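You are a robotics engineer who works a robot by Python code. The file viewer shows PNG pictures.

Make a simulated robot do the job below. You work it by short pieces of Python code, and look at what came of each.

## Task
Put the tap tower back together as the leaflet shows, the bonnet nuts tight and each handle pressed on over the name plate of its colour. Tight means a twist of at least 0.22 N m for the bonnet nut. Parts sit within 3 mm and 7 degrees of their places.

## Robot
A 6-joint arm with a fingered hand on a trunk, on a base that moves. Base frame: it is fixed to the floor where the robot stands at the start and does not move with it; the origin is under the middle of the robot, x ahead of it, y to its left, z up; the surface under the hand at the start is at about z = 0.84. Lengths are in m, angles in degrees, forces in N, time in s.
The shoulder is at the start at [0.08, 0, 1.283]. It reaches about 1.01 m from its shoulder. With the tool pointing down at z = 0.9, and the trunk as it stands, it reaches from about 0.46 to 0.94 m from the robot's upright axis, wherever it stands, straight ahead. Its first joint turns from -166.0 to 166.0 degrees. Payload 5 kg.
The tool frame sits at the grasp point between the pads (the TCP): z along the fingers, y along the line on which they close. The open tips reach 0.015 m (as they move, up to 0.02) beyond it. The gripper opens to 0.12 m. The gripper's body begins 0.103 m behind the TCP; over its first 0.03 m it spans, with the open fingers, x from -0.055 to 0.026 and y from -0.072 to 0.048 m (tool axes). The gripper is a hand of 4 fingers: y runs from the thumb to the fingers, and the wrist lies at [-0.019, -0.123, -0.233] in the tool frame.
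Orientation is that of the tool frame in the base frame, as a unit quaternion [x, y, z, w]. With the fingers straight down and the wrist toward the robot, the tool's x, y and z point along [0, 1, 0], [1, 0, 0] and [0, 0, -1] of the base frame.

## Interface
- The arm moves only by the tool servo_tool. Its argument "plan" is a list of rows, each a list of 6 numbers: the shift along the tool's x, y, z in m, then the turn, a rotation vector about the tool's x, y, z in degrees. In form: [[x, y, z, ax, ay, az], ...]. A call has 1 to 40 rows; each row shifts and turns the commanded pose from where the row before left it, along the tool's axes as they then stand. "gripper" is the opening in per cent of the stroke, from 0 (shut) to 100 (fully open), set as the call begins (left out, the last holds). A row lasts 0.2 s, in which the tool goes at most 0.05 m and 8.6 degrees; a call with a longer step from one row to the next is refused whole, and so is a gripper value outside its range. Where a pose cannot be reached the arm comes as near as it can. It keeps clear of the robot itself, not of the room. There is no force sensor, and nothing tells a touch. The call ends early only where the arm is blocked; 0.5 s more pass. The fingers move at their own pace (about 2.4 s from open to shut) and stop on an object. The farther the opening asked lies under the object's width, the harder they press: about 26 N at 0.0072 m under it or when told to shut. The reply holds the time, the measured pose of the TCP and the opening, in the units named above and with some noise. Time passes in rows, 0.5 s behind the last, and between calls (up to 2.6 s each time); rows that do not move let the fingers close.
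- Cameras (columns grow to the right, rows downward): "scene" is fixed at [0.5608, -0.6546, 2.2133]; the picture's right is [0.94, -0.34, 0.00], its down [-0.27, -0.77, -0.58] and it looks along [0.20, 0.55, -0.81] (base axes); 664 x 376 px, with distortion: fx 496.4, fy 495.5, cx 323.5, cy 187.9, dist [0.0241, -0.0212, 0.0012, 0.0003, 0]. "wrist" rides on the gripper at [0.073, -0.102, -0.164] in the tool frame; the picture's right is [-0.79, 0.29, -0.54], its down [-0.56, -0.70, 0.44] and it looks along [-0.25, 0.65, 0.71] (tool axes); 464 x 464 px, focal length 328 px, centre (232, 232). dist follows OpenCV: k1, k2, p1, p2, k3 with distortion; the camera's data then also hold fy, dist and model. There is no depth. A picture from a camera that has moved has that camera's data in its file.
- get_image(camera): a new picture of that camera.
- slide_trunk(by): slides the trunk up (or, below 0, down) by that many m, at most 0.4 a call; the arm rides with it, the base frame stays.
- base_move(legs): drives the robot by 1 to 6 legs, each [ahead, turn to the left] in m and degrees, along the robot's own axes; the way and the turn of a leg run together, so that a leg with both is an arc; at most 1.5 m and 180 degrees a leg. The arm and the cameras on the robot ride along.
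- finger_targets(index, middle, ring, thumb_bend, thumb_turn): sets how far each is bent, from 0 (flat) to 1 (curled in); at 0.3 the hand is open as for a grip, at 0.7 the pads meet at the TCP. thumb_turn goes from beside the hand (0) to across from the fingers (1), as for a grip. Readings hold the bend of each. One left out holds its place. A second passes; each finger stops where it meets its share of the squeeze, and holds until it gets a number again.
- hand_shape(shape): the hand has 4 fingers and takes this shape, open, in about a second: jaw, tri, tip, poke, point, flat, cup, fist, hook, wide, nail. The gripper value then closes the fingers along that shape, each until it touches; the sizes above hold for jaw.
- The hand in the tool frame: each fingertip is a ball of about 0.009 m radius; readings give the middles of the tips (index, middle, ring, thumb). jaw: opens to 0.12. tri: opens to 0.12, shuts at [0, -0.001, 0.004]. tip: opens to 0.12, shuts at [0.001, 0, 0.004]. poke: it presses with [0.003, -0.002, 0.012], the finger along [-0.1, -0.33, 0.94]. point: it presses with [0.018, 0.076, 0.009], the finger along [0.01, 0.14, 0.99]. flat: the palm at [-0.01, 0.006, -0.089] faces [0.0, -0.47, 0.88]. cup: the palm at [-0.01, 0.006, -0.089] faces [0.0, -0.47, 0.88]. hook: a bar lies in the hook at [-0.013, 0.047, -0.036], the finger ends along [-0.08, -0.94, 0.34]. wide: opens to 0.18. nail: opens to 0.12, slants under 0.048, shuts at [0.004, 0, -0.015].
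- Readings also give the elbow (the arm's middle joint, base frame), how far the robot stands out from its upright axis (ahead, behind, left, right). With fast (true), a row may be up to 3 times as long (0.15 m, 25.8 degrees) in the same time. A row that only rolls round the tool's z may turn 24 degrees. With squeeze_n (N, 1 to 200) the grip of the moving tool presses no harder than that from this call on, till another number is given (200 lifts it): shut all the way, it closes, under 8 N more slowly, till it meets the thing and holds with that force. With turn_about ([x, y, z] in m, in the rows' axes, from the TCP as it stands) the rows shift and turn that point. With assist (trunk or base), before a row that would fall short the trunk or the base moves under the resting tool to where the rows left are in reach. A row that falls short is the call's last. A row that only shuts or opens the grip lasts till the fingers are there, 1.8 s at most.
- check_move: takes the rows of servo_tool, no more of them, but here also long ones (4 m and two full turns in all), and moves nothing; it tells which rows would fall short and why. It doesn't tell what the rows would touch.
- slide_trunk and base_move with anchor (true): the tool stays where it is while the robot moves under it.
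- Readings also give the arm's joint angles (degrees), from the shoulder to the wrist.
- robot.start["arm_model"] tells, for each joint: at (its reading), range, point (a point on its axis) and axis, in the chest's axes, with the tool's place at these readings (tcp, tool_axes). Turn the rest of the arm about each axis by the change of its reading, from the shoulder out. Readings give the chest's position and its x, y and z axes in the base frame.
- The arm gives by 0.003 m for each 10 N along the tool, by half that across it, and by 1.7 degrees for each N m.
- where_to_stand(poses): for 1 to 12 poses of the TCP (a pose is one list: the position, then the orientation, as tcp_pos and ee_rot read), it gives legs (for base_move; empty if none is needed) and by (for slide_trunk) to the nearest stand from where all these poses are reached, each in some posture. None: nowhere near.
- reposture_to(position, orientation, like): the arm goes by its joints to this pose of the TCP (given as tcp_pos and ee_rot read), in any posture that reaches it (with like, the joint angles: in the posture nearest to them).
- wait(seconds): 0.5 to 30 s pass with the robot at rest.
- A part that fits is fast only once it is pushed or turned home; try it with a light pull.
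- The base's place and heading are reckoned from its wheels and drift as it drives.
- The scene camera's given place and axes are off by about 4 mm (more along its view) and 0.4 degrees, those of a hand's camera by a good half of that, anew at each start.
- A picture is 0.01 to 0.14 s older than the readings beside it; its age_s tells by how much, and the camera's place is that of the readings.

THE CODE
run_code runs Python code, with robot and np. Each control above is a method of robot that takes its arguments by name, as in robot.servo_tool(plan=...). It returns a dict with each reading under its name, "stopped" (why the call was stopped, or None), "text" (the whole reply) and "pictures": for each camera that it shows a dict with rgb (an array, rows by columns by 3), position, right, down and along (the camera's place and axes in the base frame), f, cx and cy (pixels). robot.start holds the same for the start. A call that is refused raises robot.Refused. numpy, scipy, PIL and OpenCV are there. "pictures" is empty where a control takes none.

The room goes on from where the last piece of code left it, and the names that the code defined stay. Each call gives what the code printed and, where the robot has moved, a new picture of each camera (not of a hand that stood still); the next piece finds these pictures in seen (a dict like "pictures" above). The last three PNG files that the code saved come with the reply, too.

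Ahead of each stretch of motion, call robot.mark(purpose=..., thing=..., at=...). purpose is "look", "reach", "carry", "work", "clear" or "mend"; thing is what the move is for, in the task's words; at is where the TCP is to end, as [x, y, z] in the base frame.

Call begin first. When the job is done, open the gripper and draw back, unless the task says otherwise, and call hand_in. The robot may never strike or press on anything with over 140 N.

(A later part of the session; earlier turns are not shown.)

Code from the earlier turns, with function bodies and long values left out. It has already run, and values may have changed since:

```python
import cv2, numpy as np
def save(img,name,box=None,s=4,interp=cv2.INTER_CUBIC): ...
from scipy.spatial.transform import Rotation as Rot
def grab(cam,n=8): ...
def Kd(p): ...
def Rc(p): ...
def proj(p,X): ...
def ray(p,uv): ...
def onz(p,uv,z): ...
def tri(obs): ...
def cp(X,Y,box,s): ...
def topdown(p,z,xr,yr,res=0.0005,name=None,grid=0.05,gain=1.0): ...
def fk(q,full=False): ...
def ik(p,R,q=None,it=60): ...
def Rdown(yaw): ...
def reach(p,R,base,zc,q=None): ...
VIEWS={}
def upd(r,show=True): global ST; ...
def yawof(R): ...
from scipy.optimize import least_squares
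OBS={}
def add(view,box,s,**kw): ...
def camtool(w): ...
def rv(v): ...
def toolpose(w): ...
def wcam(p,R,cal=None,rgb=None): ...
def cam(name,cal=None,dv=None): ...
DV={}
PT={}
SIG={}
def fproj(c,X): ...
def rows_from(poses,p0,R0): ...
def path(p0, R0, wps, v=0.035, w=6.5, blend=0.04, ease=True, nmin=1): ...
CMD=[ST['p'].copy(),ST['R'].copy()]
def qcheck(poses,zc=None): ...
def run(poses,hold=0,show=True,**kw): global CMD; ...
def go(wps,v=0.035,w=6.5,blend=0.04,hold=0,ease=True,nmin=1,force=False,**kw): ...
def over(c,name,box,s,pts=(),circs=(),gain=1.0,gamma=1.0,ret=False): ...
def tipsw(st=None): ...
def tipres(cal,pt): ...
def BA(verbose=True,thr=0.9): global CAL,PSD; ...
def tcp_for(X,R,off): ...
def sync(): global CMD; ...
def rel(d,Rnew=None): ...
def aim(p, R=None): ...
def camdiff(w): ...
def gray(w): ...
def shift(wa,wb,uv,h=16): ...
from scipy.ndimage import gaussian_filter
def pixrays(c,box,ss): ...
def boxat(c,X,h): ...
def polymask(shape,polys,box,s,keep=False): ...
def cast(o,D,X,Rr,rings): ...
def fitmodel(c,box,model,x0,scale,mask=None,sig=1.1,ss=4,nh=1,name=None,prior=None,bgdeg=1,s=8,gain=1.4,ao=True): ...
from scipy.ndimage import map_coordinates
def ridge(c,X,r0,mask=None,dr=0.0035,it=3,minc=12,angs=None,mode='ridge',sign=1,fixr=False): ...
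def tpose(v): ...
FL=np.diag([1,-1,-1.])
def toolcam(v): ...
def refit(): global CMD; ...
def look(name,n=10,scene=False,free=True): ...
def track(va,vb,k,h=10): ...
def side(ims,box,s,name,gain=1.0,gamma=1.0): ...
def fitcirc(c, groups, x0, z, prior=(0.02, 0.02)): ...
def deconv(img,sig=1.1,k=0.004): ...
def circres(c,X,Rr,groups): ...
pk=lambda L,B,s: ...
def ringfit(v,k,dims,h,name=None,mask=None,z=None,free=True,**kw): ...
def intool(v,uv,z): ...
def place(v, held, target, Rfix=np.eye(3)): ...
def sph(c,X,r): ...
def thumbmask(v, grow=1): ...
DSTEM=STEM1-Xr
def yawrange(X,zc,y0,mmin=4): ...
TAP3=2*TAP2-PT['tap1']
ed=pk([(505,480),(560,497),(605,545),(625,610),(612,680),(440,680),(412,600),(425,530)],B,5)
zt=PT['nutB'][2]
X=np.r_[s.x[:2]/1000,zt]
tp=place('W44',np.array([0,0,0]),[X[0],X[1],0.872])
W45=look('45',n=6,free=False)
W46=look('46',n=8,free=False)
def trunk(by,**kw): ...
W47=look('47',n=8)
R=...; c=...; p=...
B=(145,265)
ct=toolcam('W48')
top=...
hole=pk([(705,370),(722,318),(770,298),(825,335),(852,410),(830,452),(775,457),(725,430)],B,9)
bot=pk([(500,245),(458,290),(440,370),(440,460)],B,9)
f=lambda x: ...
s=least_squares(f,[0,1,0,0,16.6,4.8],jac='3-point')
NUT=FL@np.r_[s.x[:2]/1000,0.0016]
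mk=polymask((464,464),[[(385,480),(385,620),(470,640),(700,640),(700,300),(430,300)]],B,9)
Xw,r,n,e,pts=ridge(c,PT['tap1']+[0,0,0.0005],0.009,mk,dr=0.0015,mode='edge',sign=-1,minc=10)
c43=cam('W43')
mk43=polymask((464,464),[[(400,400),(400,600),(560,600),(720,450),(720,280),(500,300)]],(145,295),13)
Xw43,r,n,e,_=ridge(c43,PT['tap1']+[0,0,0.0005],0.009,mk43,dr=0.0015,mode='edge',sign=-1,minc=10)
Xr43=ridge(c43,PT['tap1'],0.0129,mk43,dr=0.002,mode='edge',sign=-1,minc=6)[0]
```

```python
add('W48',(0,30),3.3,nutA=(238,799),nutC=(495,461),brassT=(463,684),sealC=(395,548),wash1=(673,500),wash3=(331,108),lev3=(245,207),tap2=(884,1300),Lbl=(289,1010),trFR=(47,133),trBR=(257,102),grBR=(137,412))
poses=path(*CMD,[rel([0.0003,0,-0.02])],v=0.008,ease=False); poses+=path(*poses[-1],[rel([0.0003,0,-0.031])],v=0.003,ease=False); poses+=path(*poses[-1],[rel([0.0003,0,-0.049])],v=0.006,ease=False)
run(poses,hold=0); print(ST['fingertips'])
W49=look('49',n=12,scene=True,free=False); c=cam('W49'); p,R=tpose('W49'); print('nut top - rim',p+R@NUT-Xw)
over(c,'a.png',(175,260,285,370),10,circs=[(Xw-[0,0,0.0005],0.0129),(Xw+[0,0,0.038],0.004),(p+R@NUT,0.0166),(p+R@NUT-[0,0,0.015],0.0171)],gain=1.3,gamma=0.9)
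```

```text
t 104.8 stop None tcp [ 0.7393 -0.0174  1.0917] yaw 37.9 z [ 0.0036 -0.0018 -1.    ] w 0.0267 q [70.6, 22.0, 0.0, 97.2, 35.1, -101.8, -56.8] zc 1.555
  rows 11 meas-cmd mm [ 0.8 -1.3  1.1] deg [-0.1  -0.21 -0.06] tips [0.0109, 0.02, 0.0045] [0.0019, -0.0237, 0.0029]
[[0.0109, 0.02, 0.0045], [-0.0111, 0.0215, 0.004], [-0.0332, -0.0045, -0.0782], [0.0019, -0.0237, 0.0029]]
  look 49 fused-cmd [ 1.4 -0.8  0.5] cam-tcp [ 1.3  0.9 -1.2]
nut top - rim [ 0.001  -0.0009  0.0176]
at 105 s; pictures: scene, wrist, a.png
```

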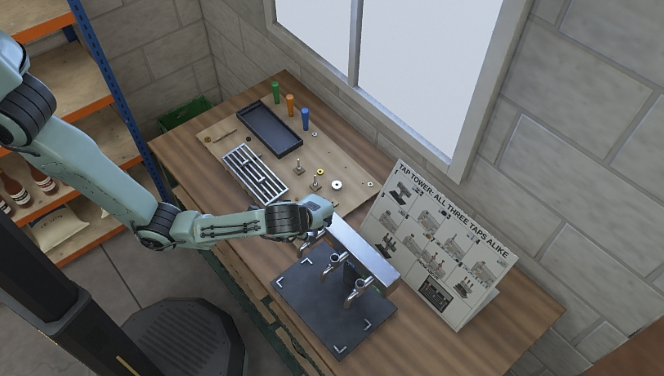

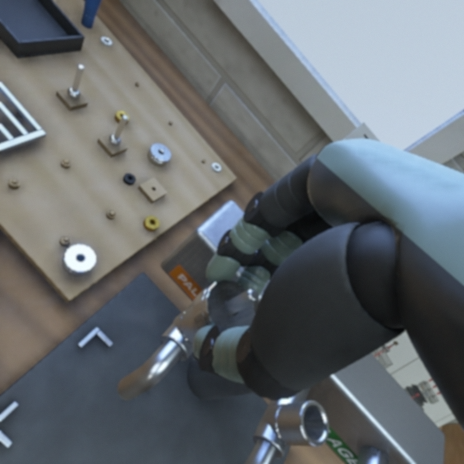

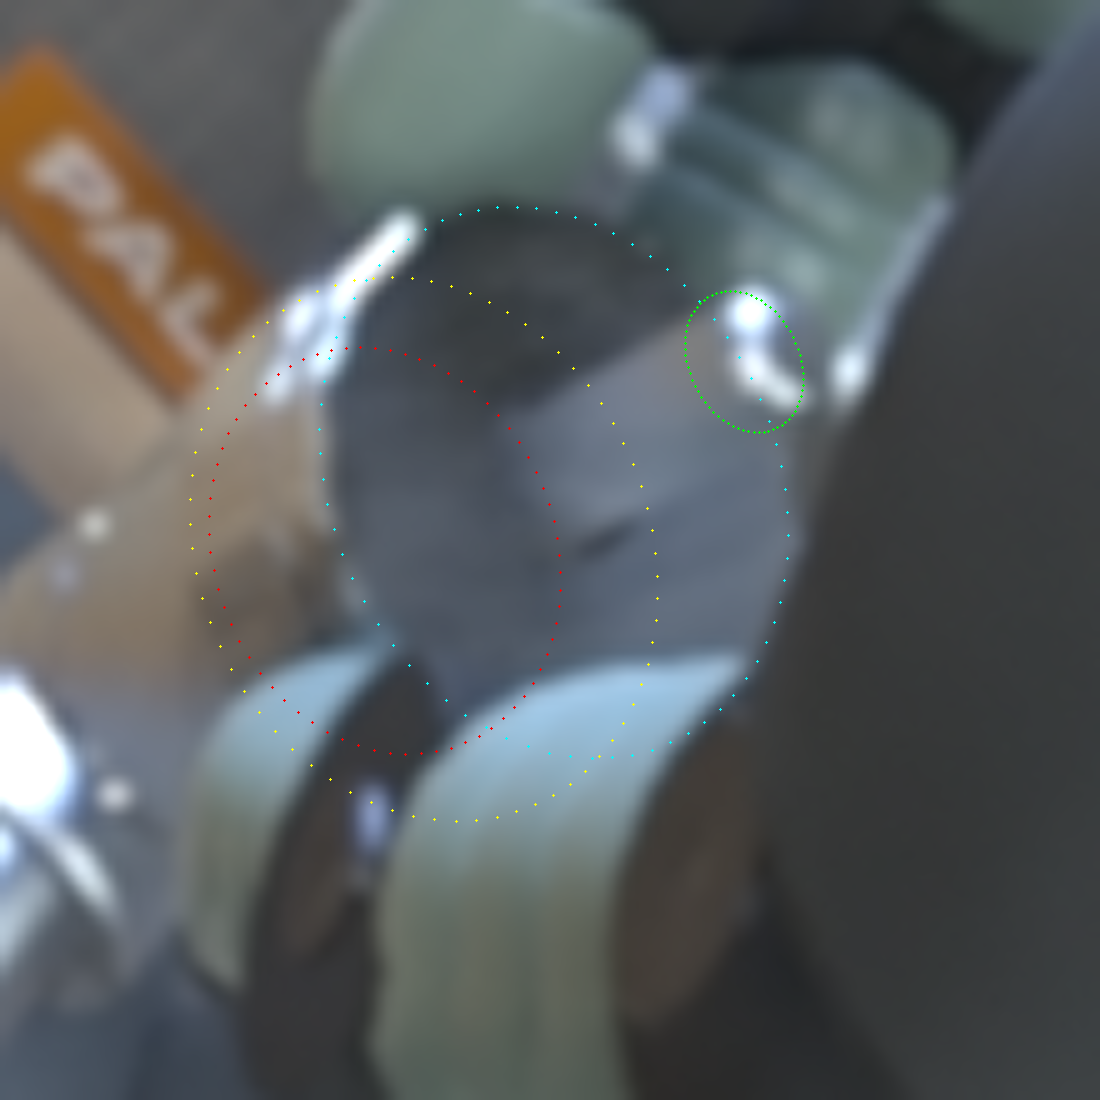

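```python
def relmotion(va,vb,feats=None):
    # camera motion va->vb from tracked patches on known surfaces; gives the tool's shift (mm) and turn (deg)
    ca=cam(va); a=gray(VIEWS[va]); b=gray(VIEWS[vb]); pa,Ra=tpose(va); pb,Rb=tpose(vb); cb=cam(vb); XS=[];US=[]
    for X in feats:
        ua=fproj(ca,X)[0]; ub=fproj(cb,X)[0]; h=10
        if min(ua.min(),ub.min())<h+2 or max(ua.max(),ub.max())>464-h-2: continue
        x0,y0=int(ua[0])-h,int(ua[1])-h; t=a[y0:y0+2*h,x0:x0+2*h]
        Pw=onz(ca,[[x0,y0],[x0+2*h,y0],[x0,y0+2*h]],X[2]); M=cv2.getAffineTransform(np.float32([[0,0],[2*h,0],[0,2*h]]),fproj(cb,Pw).astype(np.float32))
        wp=cv2.warpAffine(b,np.c_[M[:,:2],M@[-8,-8,1]],(2*h+16,2*h+16),flags=cv2.INTER_CUBIC|cv2.WARP_INVERSE_MAP)
        try: cc,M2=cv2.findTransformECC(t,wp,np.float32([[1,0,8],[0,1,8]]),cv2.MOTION_TRANSLATION,(3,100,1e-5),None,1)
        except cv2.error: continue
        if cc<0.93: continue
        XS.append(X); US.append(M@np.r_[ua-[x0,y0]+M2[:,2]-8,1])
    XS=np.array(XS);US=np.array(US)
    f=lambda x:np.r_[((fproj(wcam(pb+x[:3]/1000,rv(np.radians(x[3:]))@Rb),XS)-US)/0.15).ravel(),x[:3]/1.5,x[3:]/0.2]
    s=least_squares(f,np.zeros(6),loss='soft_l1',jac='3-point'); x=s.x
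    DV[vb]=np.zeros(6); VIEWS[vb]['tp']=(pb+x[:3]/1000,rv(np.radians(x[3:]))@Rb)
    return 1000*(pb-pa)+x[:3],np.degrees(Rot.from_matrix(VIEWS[vb]['tp'][1]@Ra.T).as_rotvec()),len(XS),float(np.sqrt(np.mean(s.fun[:-6]**2))*0.15)
c48=cam('W48'); U2=(PT['tap2']-PT['tap1']); U2[2]=0; U2/=np.linalg.norm(U2); FW=np.array([-U2[1],U2[0],0])
def onplane(c,uv,P0,n):
    v=ray(c,uv)[0]; return c['position']+v*((P0-c['position'])@n/(v@n))
FACE=PT['tap1']+FW*0.0485
LBL1=onplane(c48,cp(110,240,(145,265),9),FACE,FW); print(LBL1)
FEAT=[PT[k] for k in('nutA','nutC','brassT','sealC','wash1','wash3','Lbl','tap2','hdFL','hdBL','plBL','trFR','grBR','Lfl','Lfr','Lbr') if k in PT]+[LBL1,onplane(c48,(291,434),FACE,FW)]
print(relmotion('W48','W49',FEAT)); p,R=tpose('W49'); print('nut top - rim',p+R@NUT-Xw)
go([rel([0,0,-0.006])],v=0.002,ease=False); print(ST['fingertips'])
W50=look('50',n=10,free=False); print(relmotion('W49','W50',FEAT)); p,R=tpose('W50'); print('nut top - rim',p+R@NUT-Xw)
side([W49['rgb'],W50['rgb']],(185,265,275,345),9,'a.png',gain=1.4,gamma=0.9)
```

```text
[0.7727 0.0295 0.9971]
(array([ -0.0397,   0.1034, -47.9966]), array([ 0.0076,  0.0033, -0.1246]), 11, 0.21344775216306985)
nut top - rim [-0.0003  0.0001  0.0183]
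t 105.8 stop None tcp [ 0.7372 -0.0161  1.0861] yaw 37.9 z [ 0.0018 -0.0009 -1.    ] w 0.0257 q [70.6, 21.7, 0.0, 96.8, 35.0, -101.2, -57.3] zc 1.5557
  rows 4 meas-cmd mm [-1.3  0.   1.5] deg [-0.05 -0.1  -0.06] tips [0.0109, 0.02, 0.0045] [0.0011, -0.0254, 0.0046]
[[0.0109, 0.02, 0.0045], [-0.0111, 0.0215, 0.004], [-0.0332, -0.0045, -0.0782], [0.0011, -0.0254, 0.0046]]
  look 50 fused-cmd [-1.  -0.1  1.2] cam-tcp [ 0.7 -0.2 -0.5]
(array([-0.8804, -0.3536, -6.3398]), array([ 0.0528,  0.0492, -0.0204]), 14, 0.42448527335680647)
nut top - rim [-0.0012 -0.0003  0.0119]
at 106 s; pictures: scene, wrist, a.png
```

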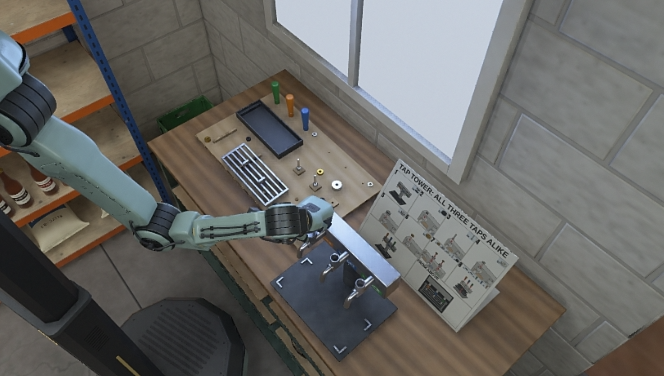

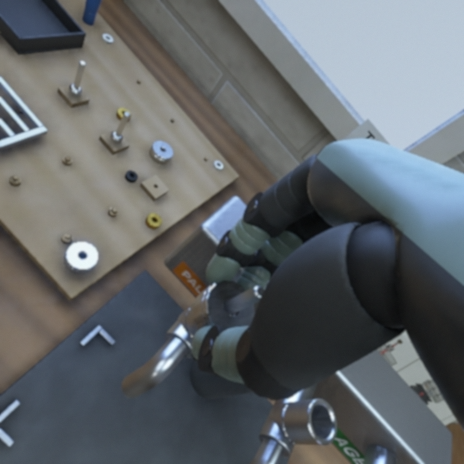

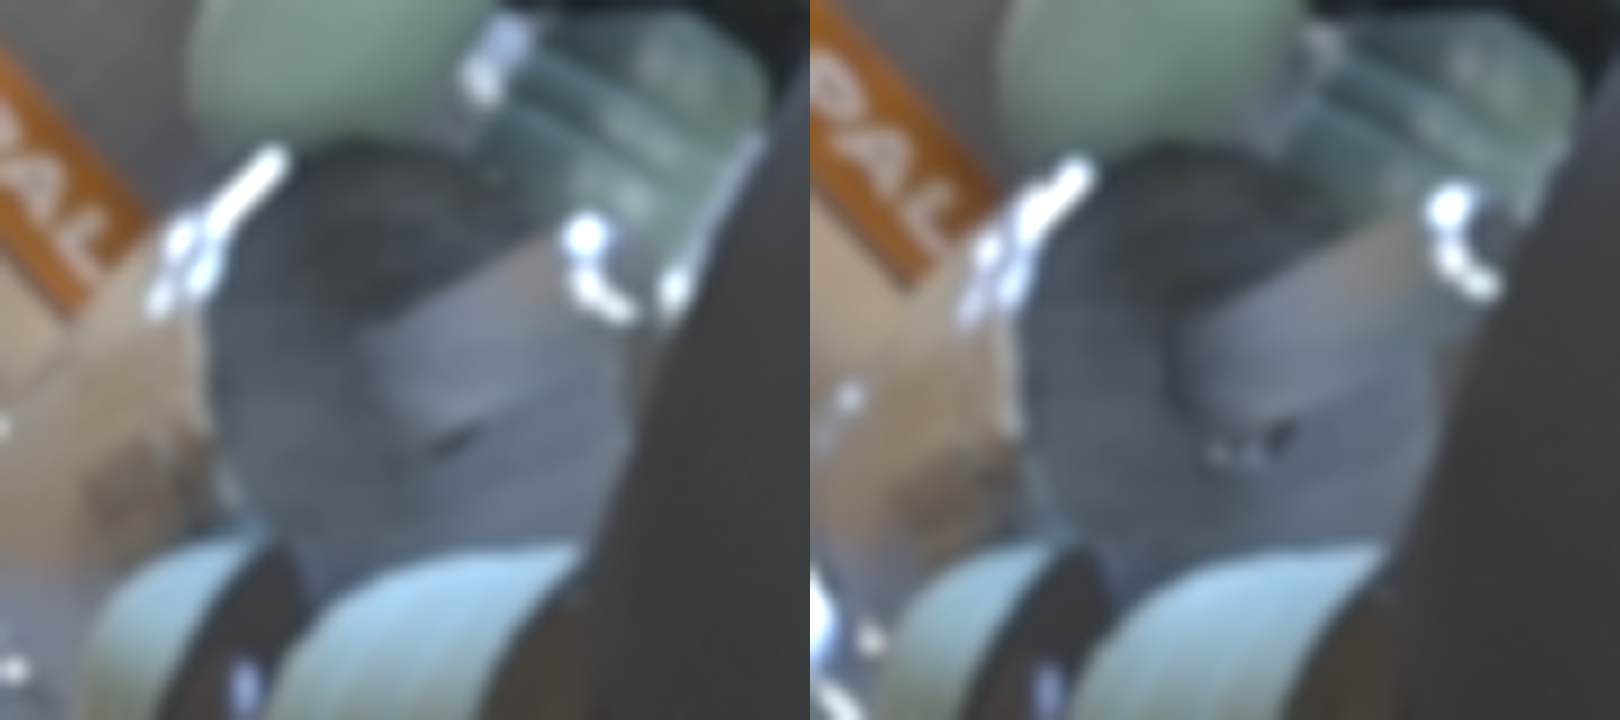

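```python
def turn(axis_xy,dyaw,dz,step=8.0,pre=0.0,**kw):
    # turn the commanded pose about the upright line through axis_xy, sinking by dz on the way (pre: sunk in the first rows)
    p0,R0=CMD[0].copy(),CMD[1].copy(); A=np.r_[axis_xy[:2],0]; n=int(np.ceil(abs(dyaw)/step))+1
    wt=np.array([min(1,(k+1)/2,(n-k)/2) for k in range(n)],float); ts=np.cumsum(wt)/wt.sum(); poses=[]
    for k,t in enumerate(ts):
        Rz=rv([0,0,np.radians(dyaw*t)]); poses.append((A+Rz@(p0-A)+[0,0,dz*t+pre*min(1,(k+1)/2)],Rz@R0))
    ms,_=qcheck(poses)
    if ms.min()<0: raise RuntimeError('reach %s'%ms)
    return run(poses,**kw)
robot.mark(purpose='work',thing='bonnet nut on the orange tap',at=[0.738,-0.017,1.082])
AX=(CMD[0]+CMD[1]@NUT); print(AX,Xw)
turn(AX,-55,-0.0005,pre=-0.0025); print(ST['fingertips'])
W51=look('51',n=10,free=False); c=cam('W51'); p,R=tpose('W51'); print('nut top - rim',p+R@NUT-Xw)
side([W50['rgb'],W51['rgb']],(185,265,275,345),9,'a.png',gain=1.4,gamma=0.9)
```

```text
[ 0.7379 -0.0176  1.0862] [ 0.7383 -0.0175  1.0751]
t 107.7 stop None tcp [ 0.7389 -0.0162  1.0844] yaw -16.6 z [ 0.0088  0.0016 -1.    ] w 0.0258 q [61.1, 10.9, 0.0, 112.2, 3.6, -85.8, -4.5] zc 1.5541
  rows 8 meas-cmd mm [-0.5  1.1  2.8] deg [ 0.09 -0.51  0.42] tips [0.0109, 0.02, 0.0045] [0.0011, -0.025, 0.003]
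[[0.0109, 0.02, 0.0045], [-0.0126, 0.0219, 0.0043], [-0.0332, -0.0045, -0.0782], [0.0011, -0.025, 0.003]]
  look 51 fused-cmd [-0.5  0.5  2.2] cam-tcp [ 0.  -1.2 -1.1]
nut top - rim [-0.001   0.0004  0.0104]
at 108 s; pictures: scene, wrist, a.png
```

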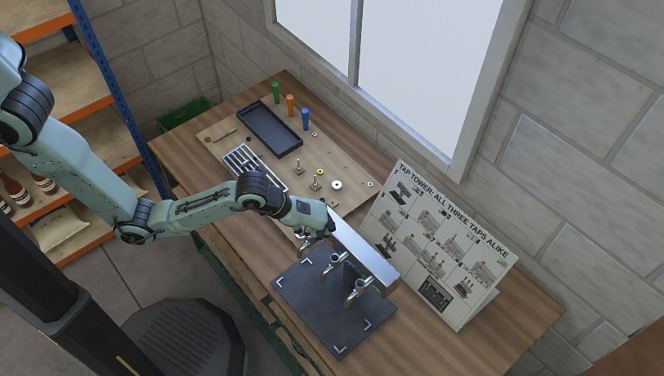

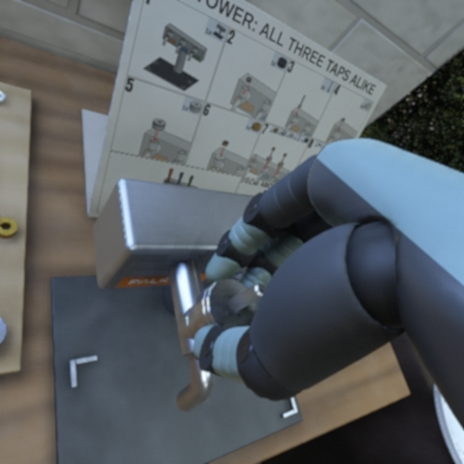

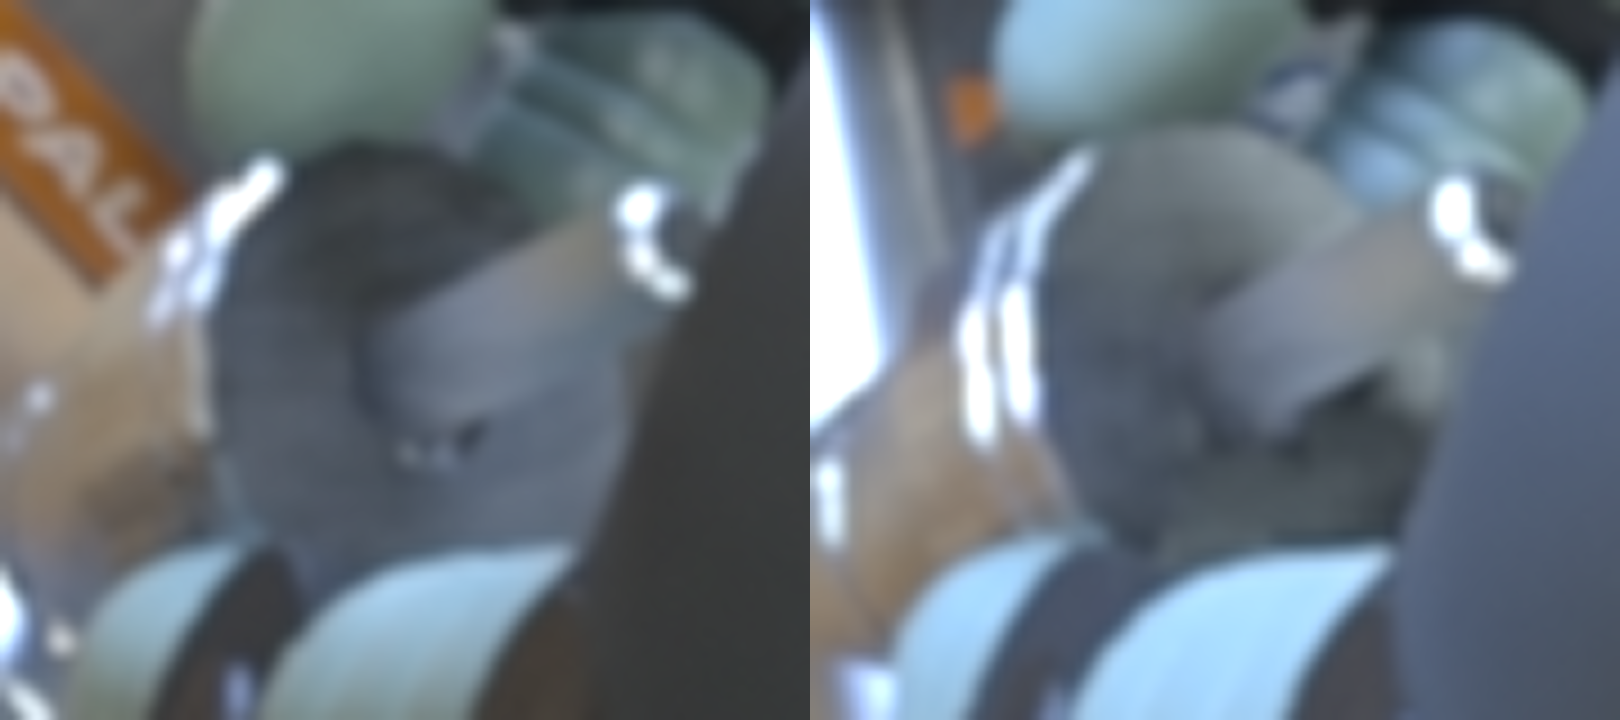

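```python
turn(AX,-70,0.0); print(ST['fingertips'])
W52=look('52',n=8,free=False)
run([],hold=1,gripper=39); print(ST['fingertips'])
W53=look('53',n=12,free=True); c=cam('W53'); p,R=tpose('W53')
over(c,'a.png',(185,260,285,360),10,circs=[(Xw+[0,0,0.038],0.004),(Xw+[0,0,0.0105],0.0166)],gain=1.4,gamma=0.9)
side([W51['rgb'],W52['rgb']],(185,265,275,345),9,'b.png',gain=1.4,gamma=0.9)
```

```text
t 109.9 stop None tcp [ 0.7391 -0.0185  1.083 ] yaw -86.7 z [ 0.008   0.0002 -1.    ] w 0.0274 q [45.4, 19.7, 0.0, 99.4, -38.4, -107.0, 64.7] zc 1.555
  rows 10 meas-cmd mm [0.4 0.4 1.4] deg [ 0.01 -0.46  0.32] tips [0.0128, 0.0199, 0.0038] [0.0001, -0.0235, 0.0026]
[[0.0128, 0.0199, 0.0038], [-0.0126, 0.0219, 0.0043], [-0.0332, -0.0045, -0.0782], [0.0001, -0.0235, 0.0026]]
  look 52 fused-cmd [0.7 0.9 1.4] cam-tcp [0.6 1.  0. ]
t 111.4 stop None tcp [ 0.7395 -0.0195  1.0827] yaw -86.7 z [ 0.0041 -0.0039 -1.    ] w 0.0483 q [45.4, 19.7, 0.0, 99.1, -38.5, -107.0, 64.8] zc 1.5552
  rows 1 meas-cmd mm [ 0.8 -0.6  1.1] deg [-0.23 -0.24  0.32] tips [0.0103, 0.0321, 0.0056] [-0.0007, -0.0339, 0.0031]
[[0.0103, 0.0321, 0.0056], [-0.0109, 0.0314, 0.0041], [-0.033, -0.0076, -0.0666], [-0.0007, -0.0339, 0.0031]]
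  look 53 fused-cmd [ 0.2 -0.4  0.2] cam-tcp [-0.9 -0.4 -1.4]
at 111 s; pictures: scene, wrist, a.png, b.png
```

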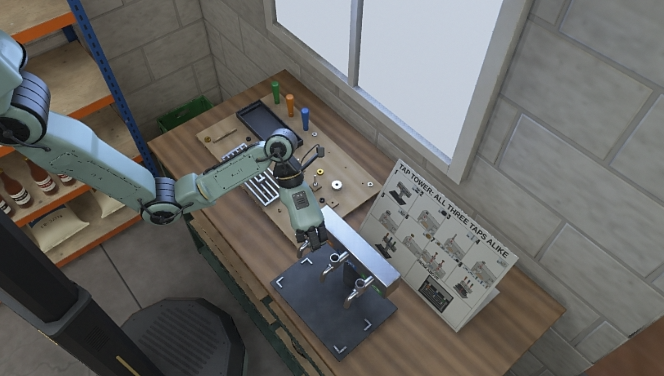

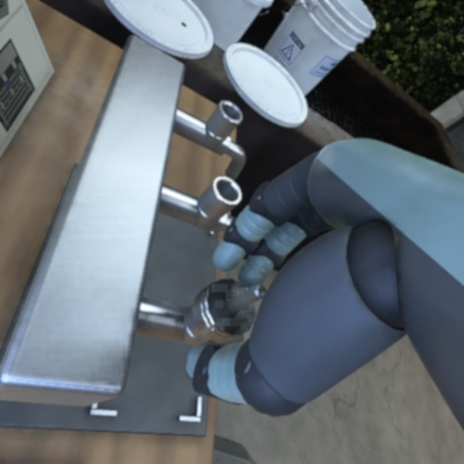

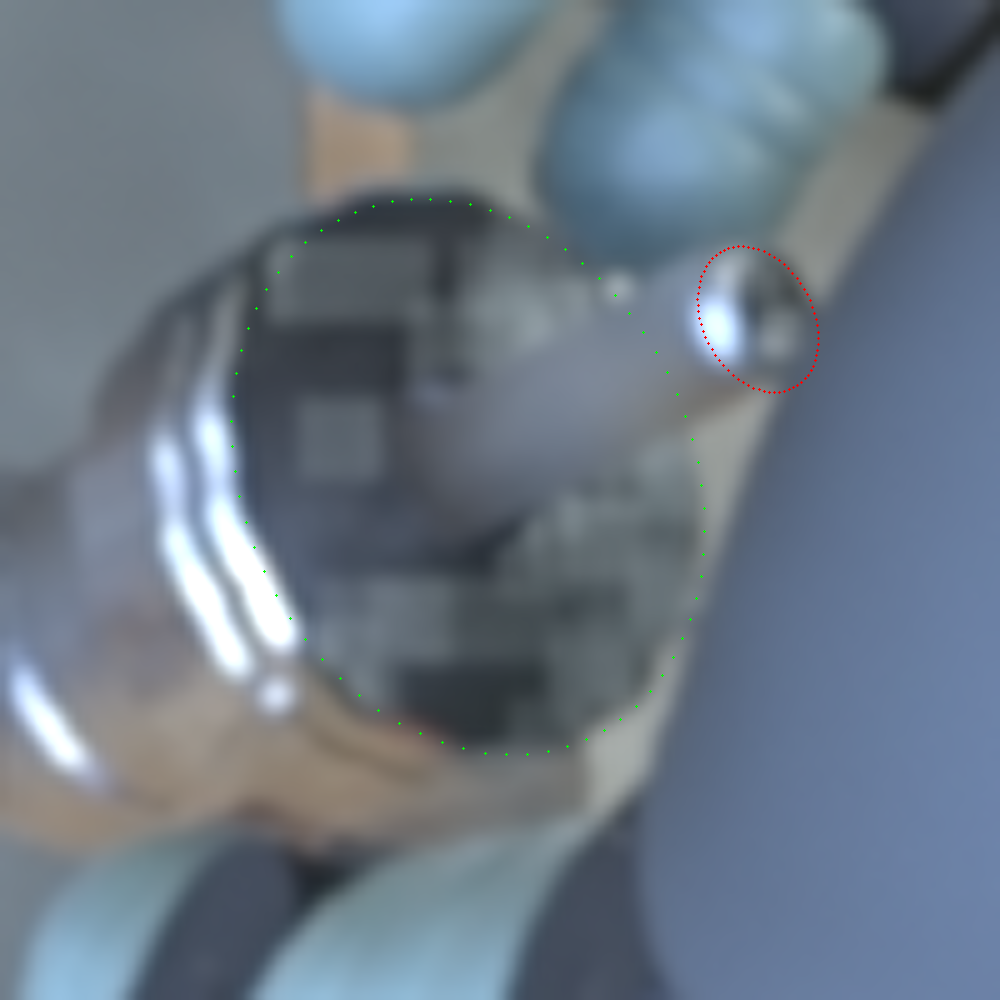

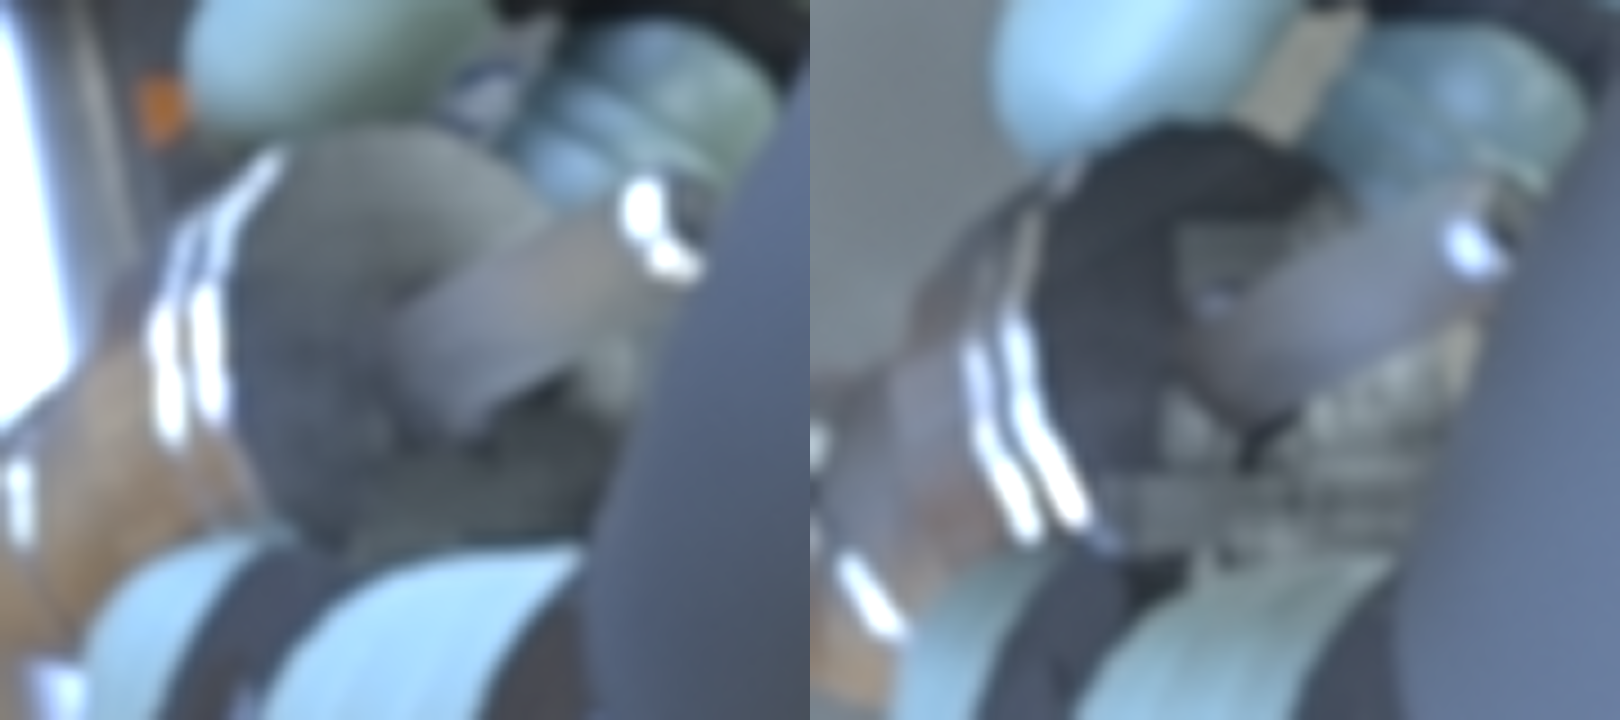

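```python
add('W53',(0,0),1,tap2=(227,191),tap3=(230.5,112)); SIG[('W53','tap2')]=SIG[('W53','tap3')]=3
def rollposes(p,R,dyaw,step):
    n=int(np.ceil(abs(dyaw)/step))+1; wt=np.array([min(1,(k+1)/2,(n-k)/2) for k in range(n)],float); ts=np.cumsum(wt)/wt.sum()
    return [(p.copy(),R@rv([0,0,-np.radians(dyaw*t)])) for t in ts]
_rows_from=rows_from
def rows_from(poses,p0,R0): return [[0. if abs(a)<1e-9 else a for a in r] for r in _rows_from(poses,p0,R0)]
def stroke(xy,z,y0,y1,sq=12,sink=0.0012,openw=39,name=None,step=16,release=True):
    cur=yawof(CMD[1]); first=(np.r_[xy[:2],z],Rdown(cur+min(6,y0-cur)))
    poses=[first]+rollposes(*first,y0-yawof(first[1]),22)
    ms,_=qcheck(poses); assert ms.min()>=0,ms
    run(poses,show=False)
    run([],hold=1,gripper=0,squeeze_n=sq); t0=ST['fingertips']
    first=(CMD[0]-[0,0,sink],Rdown(y0-3)); poses=[first]+rollposes(*first,y1-y0+3,step)
    ms,_=qcheck(poses); assert ms.min()>=0,ms
    run(poses); print('  tips',t0[:2],t0[3],'->',ST['fingertips'][:2],ST['fingertips'][3])
    if name: look(name+'g',n=6,free=False)
    if release:
        run([],hold=1,gripper=openw,show=False)
        if name: return look(name,n=12)
AXY=np.array([0.7383,-0.0174])
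W54=stroke(AXY,1.0825,54,-87,name='54')
side([W53['rgb'],W54['rgb']],(185,260,285,360),8,'a.png',gain=1.4,gamma=0.9)
```

```text
t 115.3 stop None tcp [ 0.7378 -0.0168  1.0822] yaw 53.9 z [ 0.0051 -0.0038 -1.    ] w 0.0289 q [71.0, 26.0, 0.0, 89.0, 39.0, -107.2, -71.4] zc 1.5552
  rows 1 meas-cmd mm [-0.5  0.6 -0.3] deg [-0.22 -0.29 -0.11] tips [0.0108, 0.0207, 0.0041] [0.0006, -0.0276, 0.0026]
t 118.0 stop None tcp [ 0.7381 -0.0179  1.0819] yaw -87.1 z [ 0.0039  0.0021 -1.    ] w 0.027 q [45.3, 19.8, 0.0, 99.0, -38.4, -107.4, 65.3] zc 1.555
  rows 11 meas-cmd mm [-0.2 -0.5  0.6] deg [ 0.12 -0.23 -0.14] tips [0.0113, 0.0199, 0.0043] [-0.0004, -0.0253, 0.0033]
  tips [[0.0108, 0.0207, 0.0041], [-0.0108, 0.0207, 0.0052]] [0.0006, -0.0276, 0.0026] -> [[0.0113, 0.0199, 0.0043], [-0.0108, 0.0207, 0.0052]] [-0.0004, -0.0253, 0.0033]
  look 54g fused-cmd [-0.2 -0.7  0.1] cam-tcp [ 0.  -0.4 -1. ]
  look 54 fused-cmd [-0.1  0.2 -0.5] cam-tcp [ 0.5  0.3 -0.9]
at 120 s; pictures: scene, wrist, a.png
```

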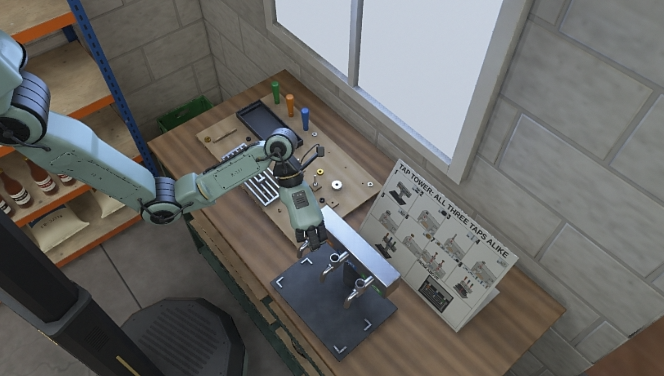

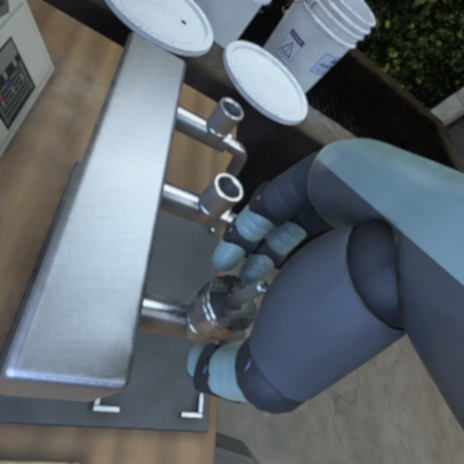

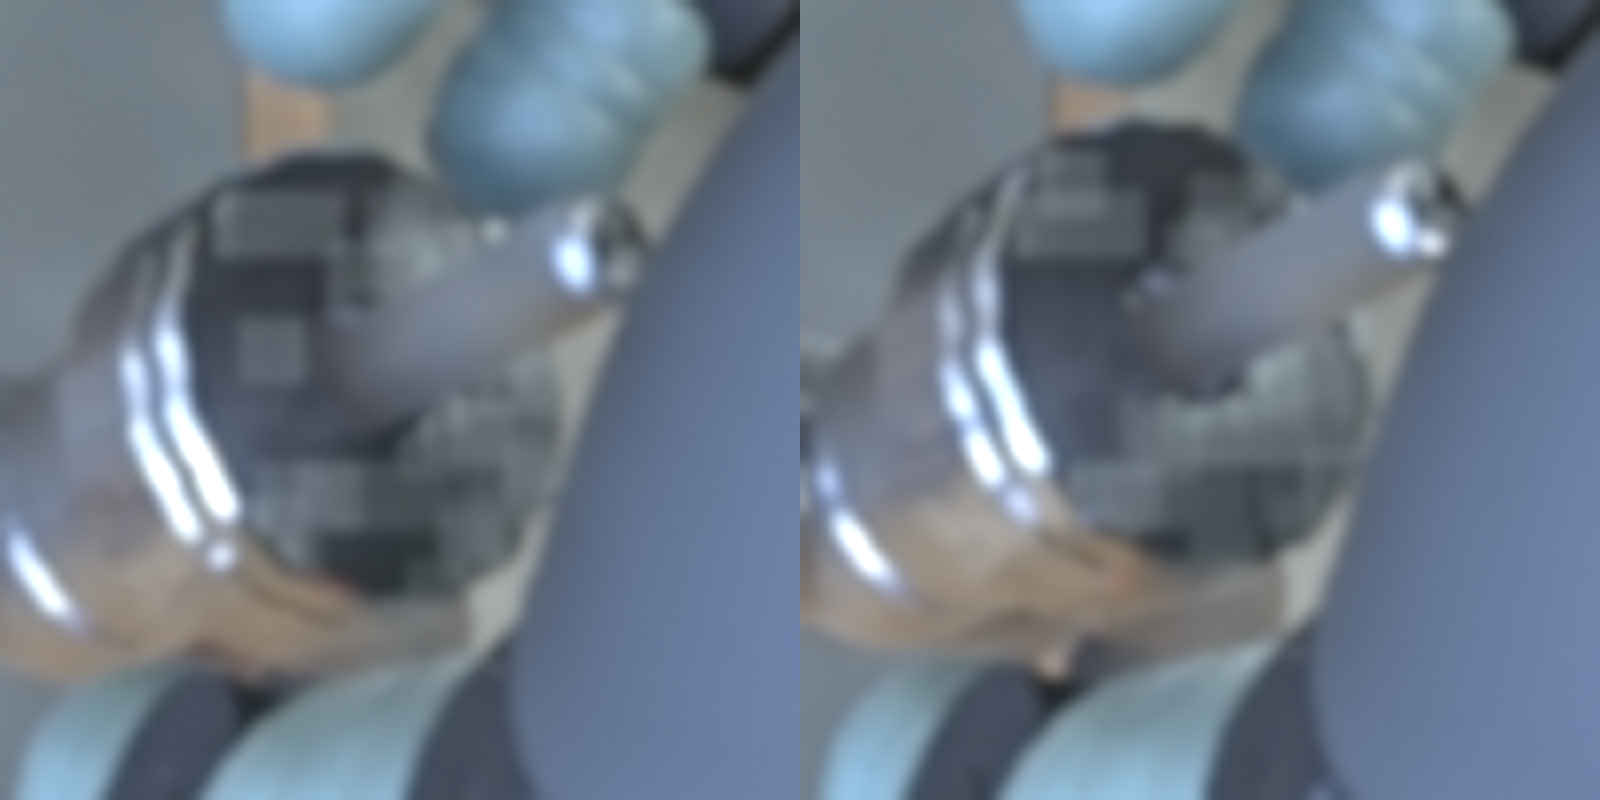

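```python
c53=cam('W53')
def patchshift(va,vb,uv,h):
    a=gray(VIEWS[va]); b=gray(VIEWS[vb]); x,y=int(round(uv[0])),int(round(uv[1])); t=a[y-h:y+h,x-h:x+h]
    s=b[y-h-8:y+h+8,x-h-8:x+h+8]; r=cv2.matchTemplate(s,t,cv2.TM_CCOEFF_NORMED); j,i=np.unravel_index(r.argmax(),r.shape)
    cc,M=cv2.findTransformECC(t,b,np.float32([[1,0,x-h-8+i],[0,1,y-h-8+j]]),cv2.MOTION_TRANSLATION,(3,100,1e-5),None,1)
    return M[:,2]-[x-h,y-h],cc
def nutz(v,axy,z0,r=0.0166,name=None,angs=None):
    # height of the nut's top from the edge of its top face, the axis being known
    c=cam(v); g=c['rgb'].astype(np.float32); X=np.r_[axy[:2],z0]; pts=[]
    for th in range(0,360,6):
        d=np.array([np.cos(np.radians(th)),np.sin(np.radians(th)),0]); rs=np.linspace(r-0.002,r+0.002,33); uv=fproj(c,X+rs[:,None]*d)
        pr=np.stack([map_coordinates(g[...,k],[uv[:,1],uv[:,0]],order=3) for k in range(3)],1); gr=np.linalg.norm(np.gradient(gaussian_filter(pr,(1.5,0)),axis=0),axis=1); k=gr.argmax()
        if 2<k<30 and gr[k]>1.5: pts.append(X+rs[k]*d)
    pts=np.array(pts); s=least_squares(lambda x:(np.hypot(pts[:,0]-x[0],pts[:,1]-x[1])-x[2])*1000,[X[0],X[1],r],loss='cauchy',f_scale=0.25)
    Xc=np.r_[s.x[:2],z0]; v_=ray(c,fproj(c,Xc))[0]; h=v_[:2]/np.linalg.norm(v_[:2]); t=((np.array(axy[:2])-Xc[:2])@h)/(v_[:2]@h)
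    if name: over(c,name,boxat(c,X,42),10,pts=list(pts),circs=[(Xc,s.x[2])],gain=1.4,gamma=0.9)
    return z0+t*v_[2],(Xc[:2]-axy[:2])@np.array([-h[1],h[0]]),s.x[2],len(pts)
F53=[PT['tap2'],TAP3,PT['hdFL'],PT['hdBL'],PT['Lbl'],PT['Lfl'],PT['plFL'],PT['plBL'],np.r_[AXY,1.1132]]+[onz(c53,uv,z)[0] for uv,z in(((132,36),1.062),((184,63),1.062),((140,305),1.045),((163,190),1.045),((177,115),1.045),((222,220),1.04))]
print(nutz('W53',AXY,1.0856)); print(relmotion('W53','W54',F53),nutz('W54',AXY,1.0848,name='b.png'))
W55=stroke(AXY,1.0815,57,-90,name='55',sink=0.001); print(relmotion('W53','W55',F53),nutz('W55',AXY,1.084,name='a.png'))
```

```text
(np.float64(1.0858497648353442), np.float64(0.0004396327176676942), np.float64(0.0168575113447178), 54)
(array([ 0.0379,  3.1243, -0.6187]), array([ 0.1621, -0.0164, -0.2789]), 13, 0.22307017372648547) (np.float64(1.0849441898409096), np.float64(0.00047195529943022907), np.float64(0.016854759557685662), 50)
t 123.9 stop None tcp [ 0.7381 -0.0185  1.0817] yaw 57.0 z [ 0.0019 -0.0006 -1.    ] w 0.029 q [71.0, 27.1, 0.0, 87.0, 39.4, -108.4, -74.2] zc 1.5547
  rows 1 meas-cmd mm [-0.2 -1.1  0.2] deg [-0.03 -0.11  0.01] tips [0.0114, 0.0223, 0.0054] [0.0001, -0.026, 0.0025]
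t 126.6 stop None tcp [ 0.7383 -0.0187  1.0792] yaw -90.3 z [ 0.002 -0.    -1.   ] w 0.0274 q [45.0, 20.6, 0.0, 97.6, -39.2, -108.8, 68.1] zc 1.5547
  rows 11 meas-cmd mm [ 0.  -1.3 -1.3] deg [-0.   -0.11 -0.34] tips [0.0114, 0.0223, 0.0054] [0.0001, -0.026, 0.0025]
  tips [[0.0114, 0.0223, 0.0054], [-0.0107, 0.0225, 0.0035]] [0.0001, -0.026, 0.0025] -> [[0.0114, 0.0223, 0.0054], [-0.0117, 0.0216, 0.0046]] [0.0001, -0.026, 0.0025]
  look 55g fused-cmd [ 0.  -0.8 -1.1] cam-tcp [0.  1.  0.3]
  look 55 fused-cmd [-0.3 -0.1 -0.6] cam-tcp [-1.7  0.1  0.4]
(array([-0.8106,  2.2321, -1.7547]), array([ 0.2254,  0.1022, -3.5095]), 12, 0.33637615508534463) (np.float64(1.0842209975422226), np.float64(0.0006719677883600739), np.float64(0.016827498876834483), 54)
at 128 s; pictures: scene, wrist, b.png, a.png
```

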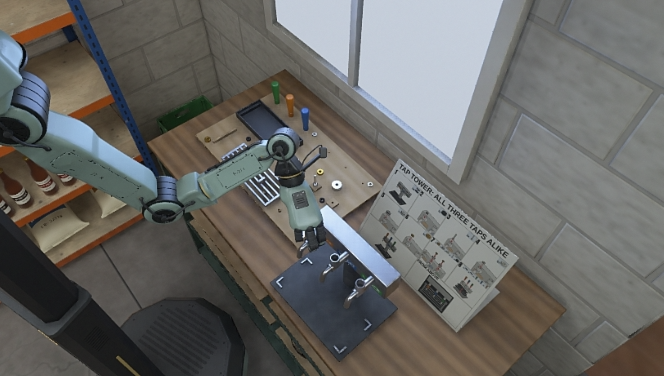

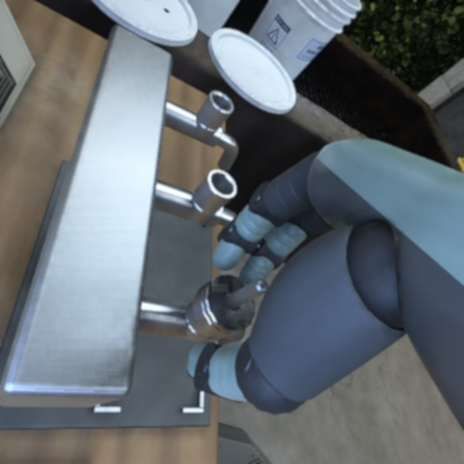

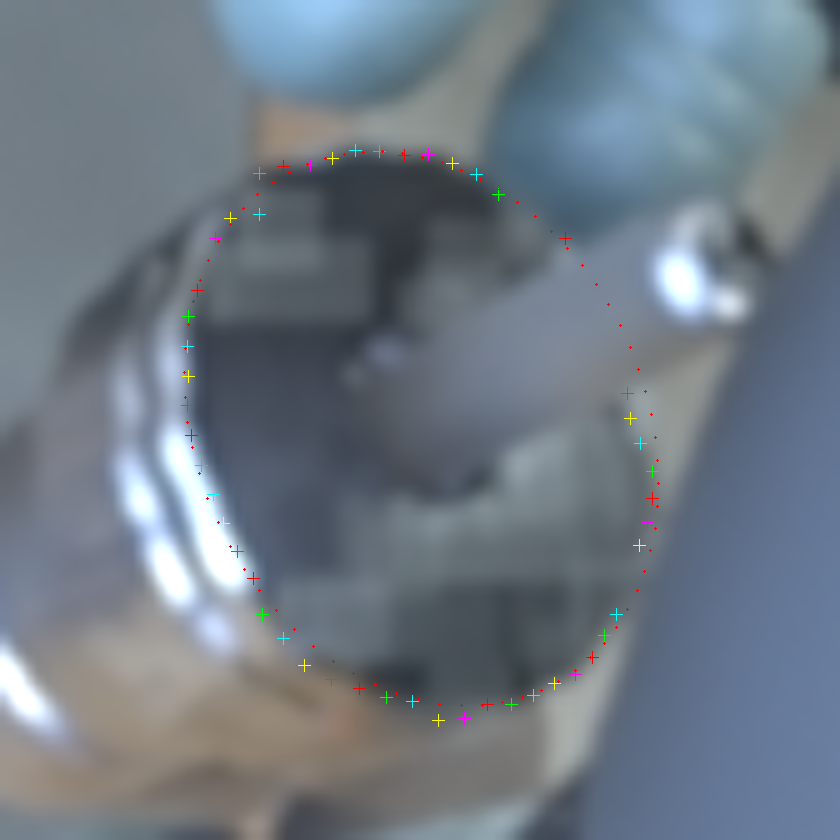

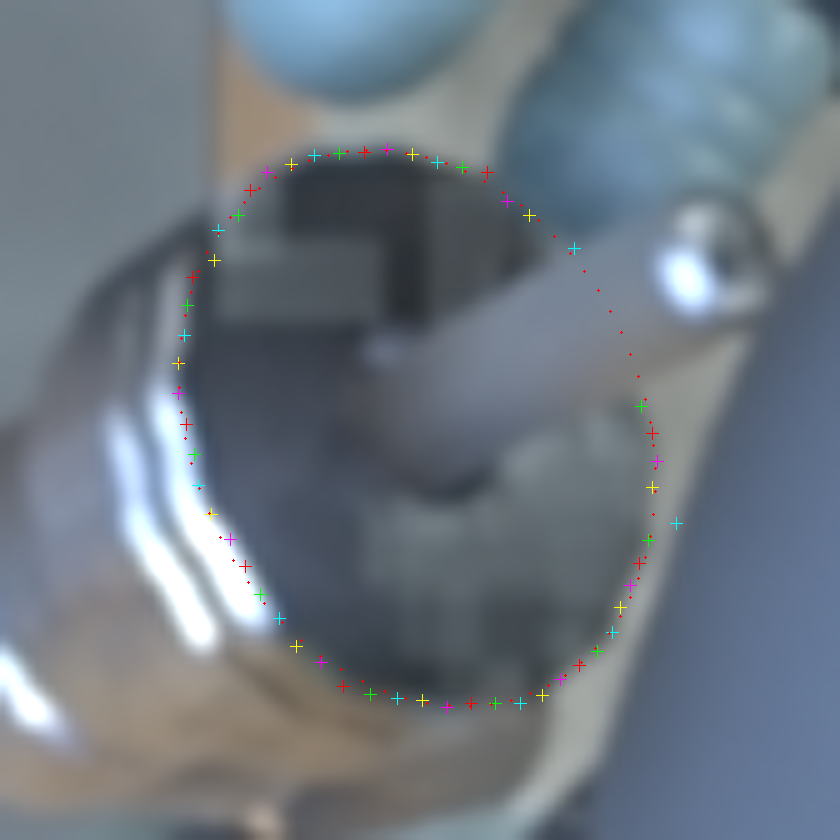

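```python
HZ=[1.08422]; k=56
for i in range(4):
    w=stroke(AXY,HZ[-1]-0.0028,57,-90,sq=16,name=str(k),sink=0.0008); rm=relmotion('W55','W%d'%k,F53); z=nutz('W%d'%k,AXY,HZ[-1]-0.0006,name='a.png'); tg_=VIEWS['W%dg'%k]['st']['fingertips']
    load=((tg_[0][0]+tg_[1][0])/2-tg_[3][0])*1000
    print('stroke',k,'z %.5f'%z[0],'sank %.2f'%(1000*(HZ[-1]-z[0])),'load %.1f'%load,rm[2:]); HZ.append(z[0]); k+=1
    if HZ[-2]-HZ[-1]<0.0005 or load>3: break
side([VIEWS['W55g']['rgb'],VIEWS['W%dg'%(k-1)]['rgb']],(185,240,285,360),7,'b.png',gain=1.4,gamma=0.9)
```

```text
t 131.9 stop None tcp [ 0.7392 -0.0167  1.0805] yaw 56.9 z [-0.0013  0.0025 -1.    ] w 0.0278 q [71.0, 27.1, 0.0, 87.0, 39.5, -108.4, -73.9] zc 1.5547
  rows 1 meas-cmd mm [ 0.9  0.7 -0.9] deg [ 0.14  0.08 -0.13] tips [0.0108, 0.0201, 0.0049] [0.0007, -0.0262, 0.0028]
t 134.6 stop None tcp [ 0.7399 -0.0185  1.0812] yaw -90.5 z [ 0.008 -0.004 -1.   ] w 0.0248 q [44.9, 20.4, 0.0, 97.8, -39.4, -108.6, 68.5] zc 1.5547
  rows 11 meas-cmd mm [ 1.6 -1.1  0.6] deg [-0.23 -0.46 -0.46] tips [0.0119, 0.0201, 0.0052] [0.0009, -0.0239, 0.0027]
  tips [[0.0108, 0.0201, 0.0049], [-0.011, 0.0225, 0.0052]] [0.0007, -0.0262, 0.0028] -> [[0.0119, 0.0201, 0.0052], [-0.0122, 0.0223, 0.0041]] [0.0009, -0.0239, 0.0027]
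  look 56g fused-cmd [ 1.4 -0.4  0.1] cam-tcp [-0.4  1.4 -1. ]
  look 56 fused-cmd [-0.6  0.2 -0.3] cam-tcp [-0.1 -0.8 -0.7]
stroke 56 z 1.08369 sank 0.53 load -1.1 (13, 0.11501406199613777)
t 140.3 stop None tcp [ 0.7398 -0.0182  1.0815] yaw 56.6 z [ 0.  0. -1.] w 0.0291 q [70.8, 27.2, 0.0, 87.1, 39.2, -108.3, -73.8] zc 1.5541
  rows 1 meas-cmd mm [ 1.5 -0.8  0.6] deg [ 0.    0.   -0.35] tips [0.0112, 0.0221, 0.0051] [0.0001, -0.0267, 0.0027]
t 143.1 stop None tcp [ 0.7383 -0.0184  1.0802] yaw -90.5 z [ 0.002 -0.    -1.   ] w 0.0281 q [45.0, 20.6, 0.0, 97.5, -39.3, -108.8, 68.1] zc 1.5541
  rows 11 meas-cmd mm [ 0.  -1.   0.1] deg [-0.   -0.11 -0.46] tips [0.011, 0.021, 0.0041] [0.0006, -0.0252, 0.0031]
  tips [[0.0112, 0.0221, 0.0051], [-0.0119, 0.0211, 0.0047]] [0.0001, -0.0267, 0.0027] -> [[0.011, 0.021, 0.0041], [-0.012, 0.0199, 0.0053]] [0.0006, -0.0252, 0.0031]
  look 57g fused-cmd [-0.4 -1.1 -0.4] cam-tcp [-0.8 -0.2 -1. ]
  look 57 fused-cmd [ 0.1  0.1 -0.3] cam-tcp [ 0.3 -0.6 -1.1]
stroke 57 z 1.08305 sank 0.64 load -1.1 (13, 0.11842593045081262)
t 148.4 stop None tcp [ 0.7386 -0.0165  1.0801] yaw 56.9 z [ 0.0038 -0.0011 -1.    ] w 0.0254 q [70.9, 26.9, 0.0, 87.2, 39.5, -108.2, -74.2] zc 1.5541
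  rows 1 meas-cmd mm [ 0.3  0.9 -0.1] deg [-0.07 -0.22 -0.1 ] tips [0.0117, 0.0208, 0.0061] [0.0007, -0.0261, 0.0037]
t 151.2 stop None tcp [ 0.7386 -0.0177  1.0788] yaw -90.3 z [ 0.002 -0.002 -1.   ] w 0.0229 q [45.0, 20.5, 0.0, 97.5, -39.3, -108.7, 68.1] zc 1.5541
  rows 11 meas-cmd mm [ 0.3 -0.3 -0.6] deg [-0.11 -0.11 -0.34] tips [0.0115, 0.0206, 0.0048] [0.0006, -0.024, 0.0041]
  tips [[0.0117, 0.0208, 0.0061], [-0.0112, 0.0212, 0.0054]] [0.0007, -0.0261, 0.0037] -> [[0.0115, 0.0206, 0.0048], [-0.01, 0.0196, 0.0051]] [0.0006, -0.024, 0.0041]
  look 58g fused-cmd [-0.1 -0.6 -0.4] cam-tcp [-0.8 -0.6  0.5]
  look 58 fused-cmd [-0.6  0.1 -0.2] cam-tcp [1.2 1.1 1. ]
stroke 58 z 1.08255 sank 0.50 load 0.1 (13, 0.11964110524803111)
t 157.1 stop None tcp [ 0.7391 -0.0166  1.0799] yaw 56.9 z [ 0.  0. -1.] w 0.0276 q [70.9, 27.0, 0.0, 87.1, 39.3, -108.3, -74.1] zc 1.5541
  rows 1 meas-cmd mm [0.8 0.8 0.2] deg [ 0.   0.  -0.1] tips [0.0114, 0.0192, 0.0052] [0.0, -0.0261, 0.0028]
t 159.8 stop None tcp [ 0.7383 -0.0185  1.0791] yaw -90.1 z [ 0.004 -0.004 -1.   ] w 0.0255 q [45.0, 20.4, 0.0, 97.6, -39.3, -108.4, 68.0] zc 1.5557
  rows 11 meas-cmd mm [ 0.  -1.1  0.2] deg [-0.23 -0.23 -0.11] tips [0.0109, 0.0187, 0.004] [0.0003, -0.0252, 0.003]
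  tips [[0.0114, 0.0192, 0.0052], [-0.011, 0.0196, 0.0041]] [0.0, -0.0261, 0.0028] -> [[0.0109, 0.0187, 0.004], [-0.011, 0.0196, 0.0041]] [0.0003, -0.0252, 0.003]
  look 59g fused-cmd [ 0.5 -0.7 -0.1] cam-tcp [ 1.   0.8 -0.5]
  look 59 fused-cmd [ 0.3  0.3 -0. ] cam-tcp [ 0.3  0.6 -0.9]
stroke 59 z 1.08218 sank 0.36 load -0.3 (12, 0.2915974984083483)
at 162 s; pictures: scene, wrist, a.png, b.png
```

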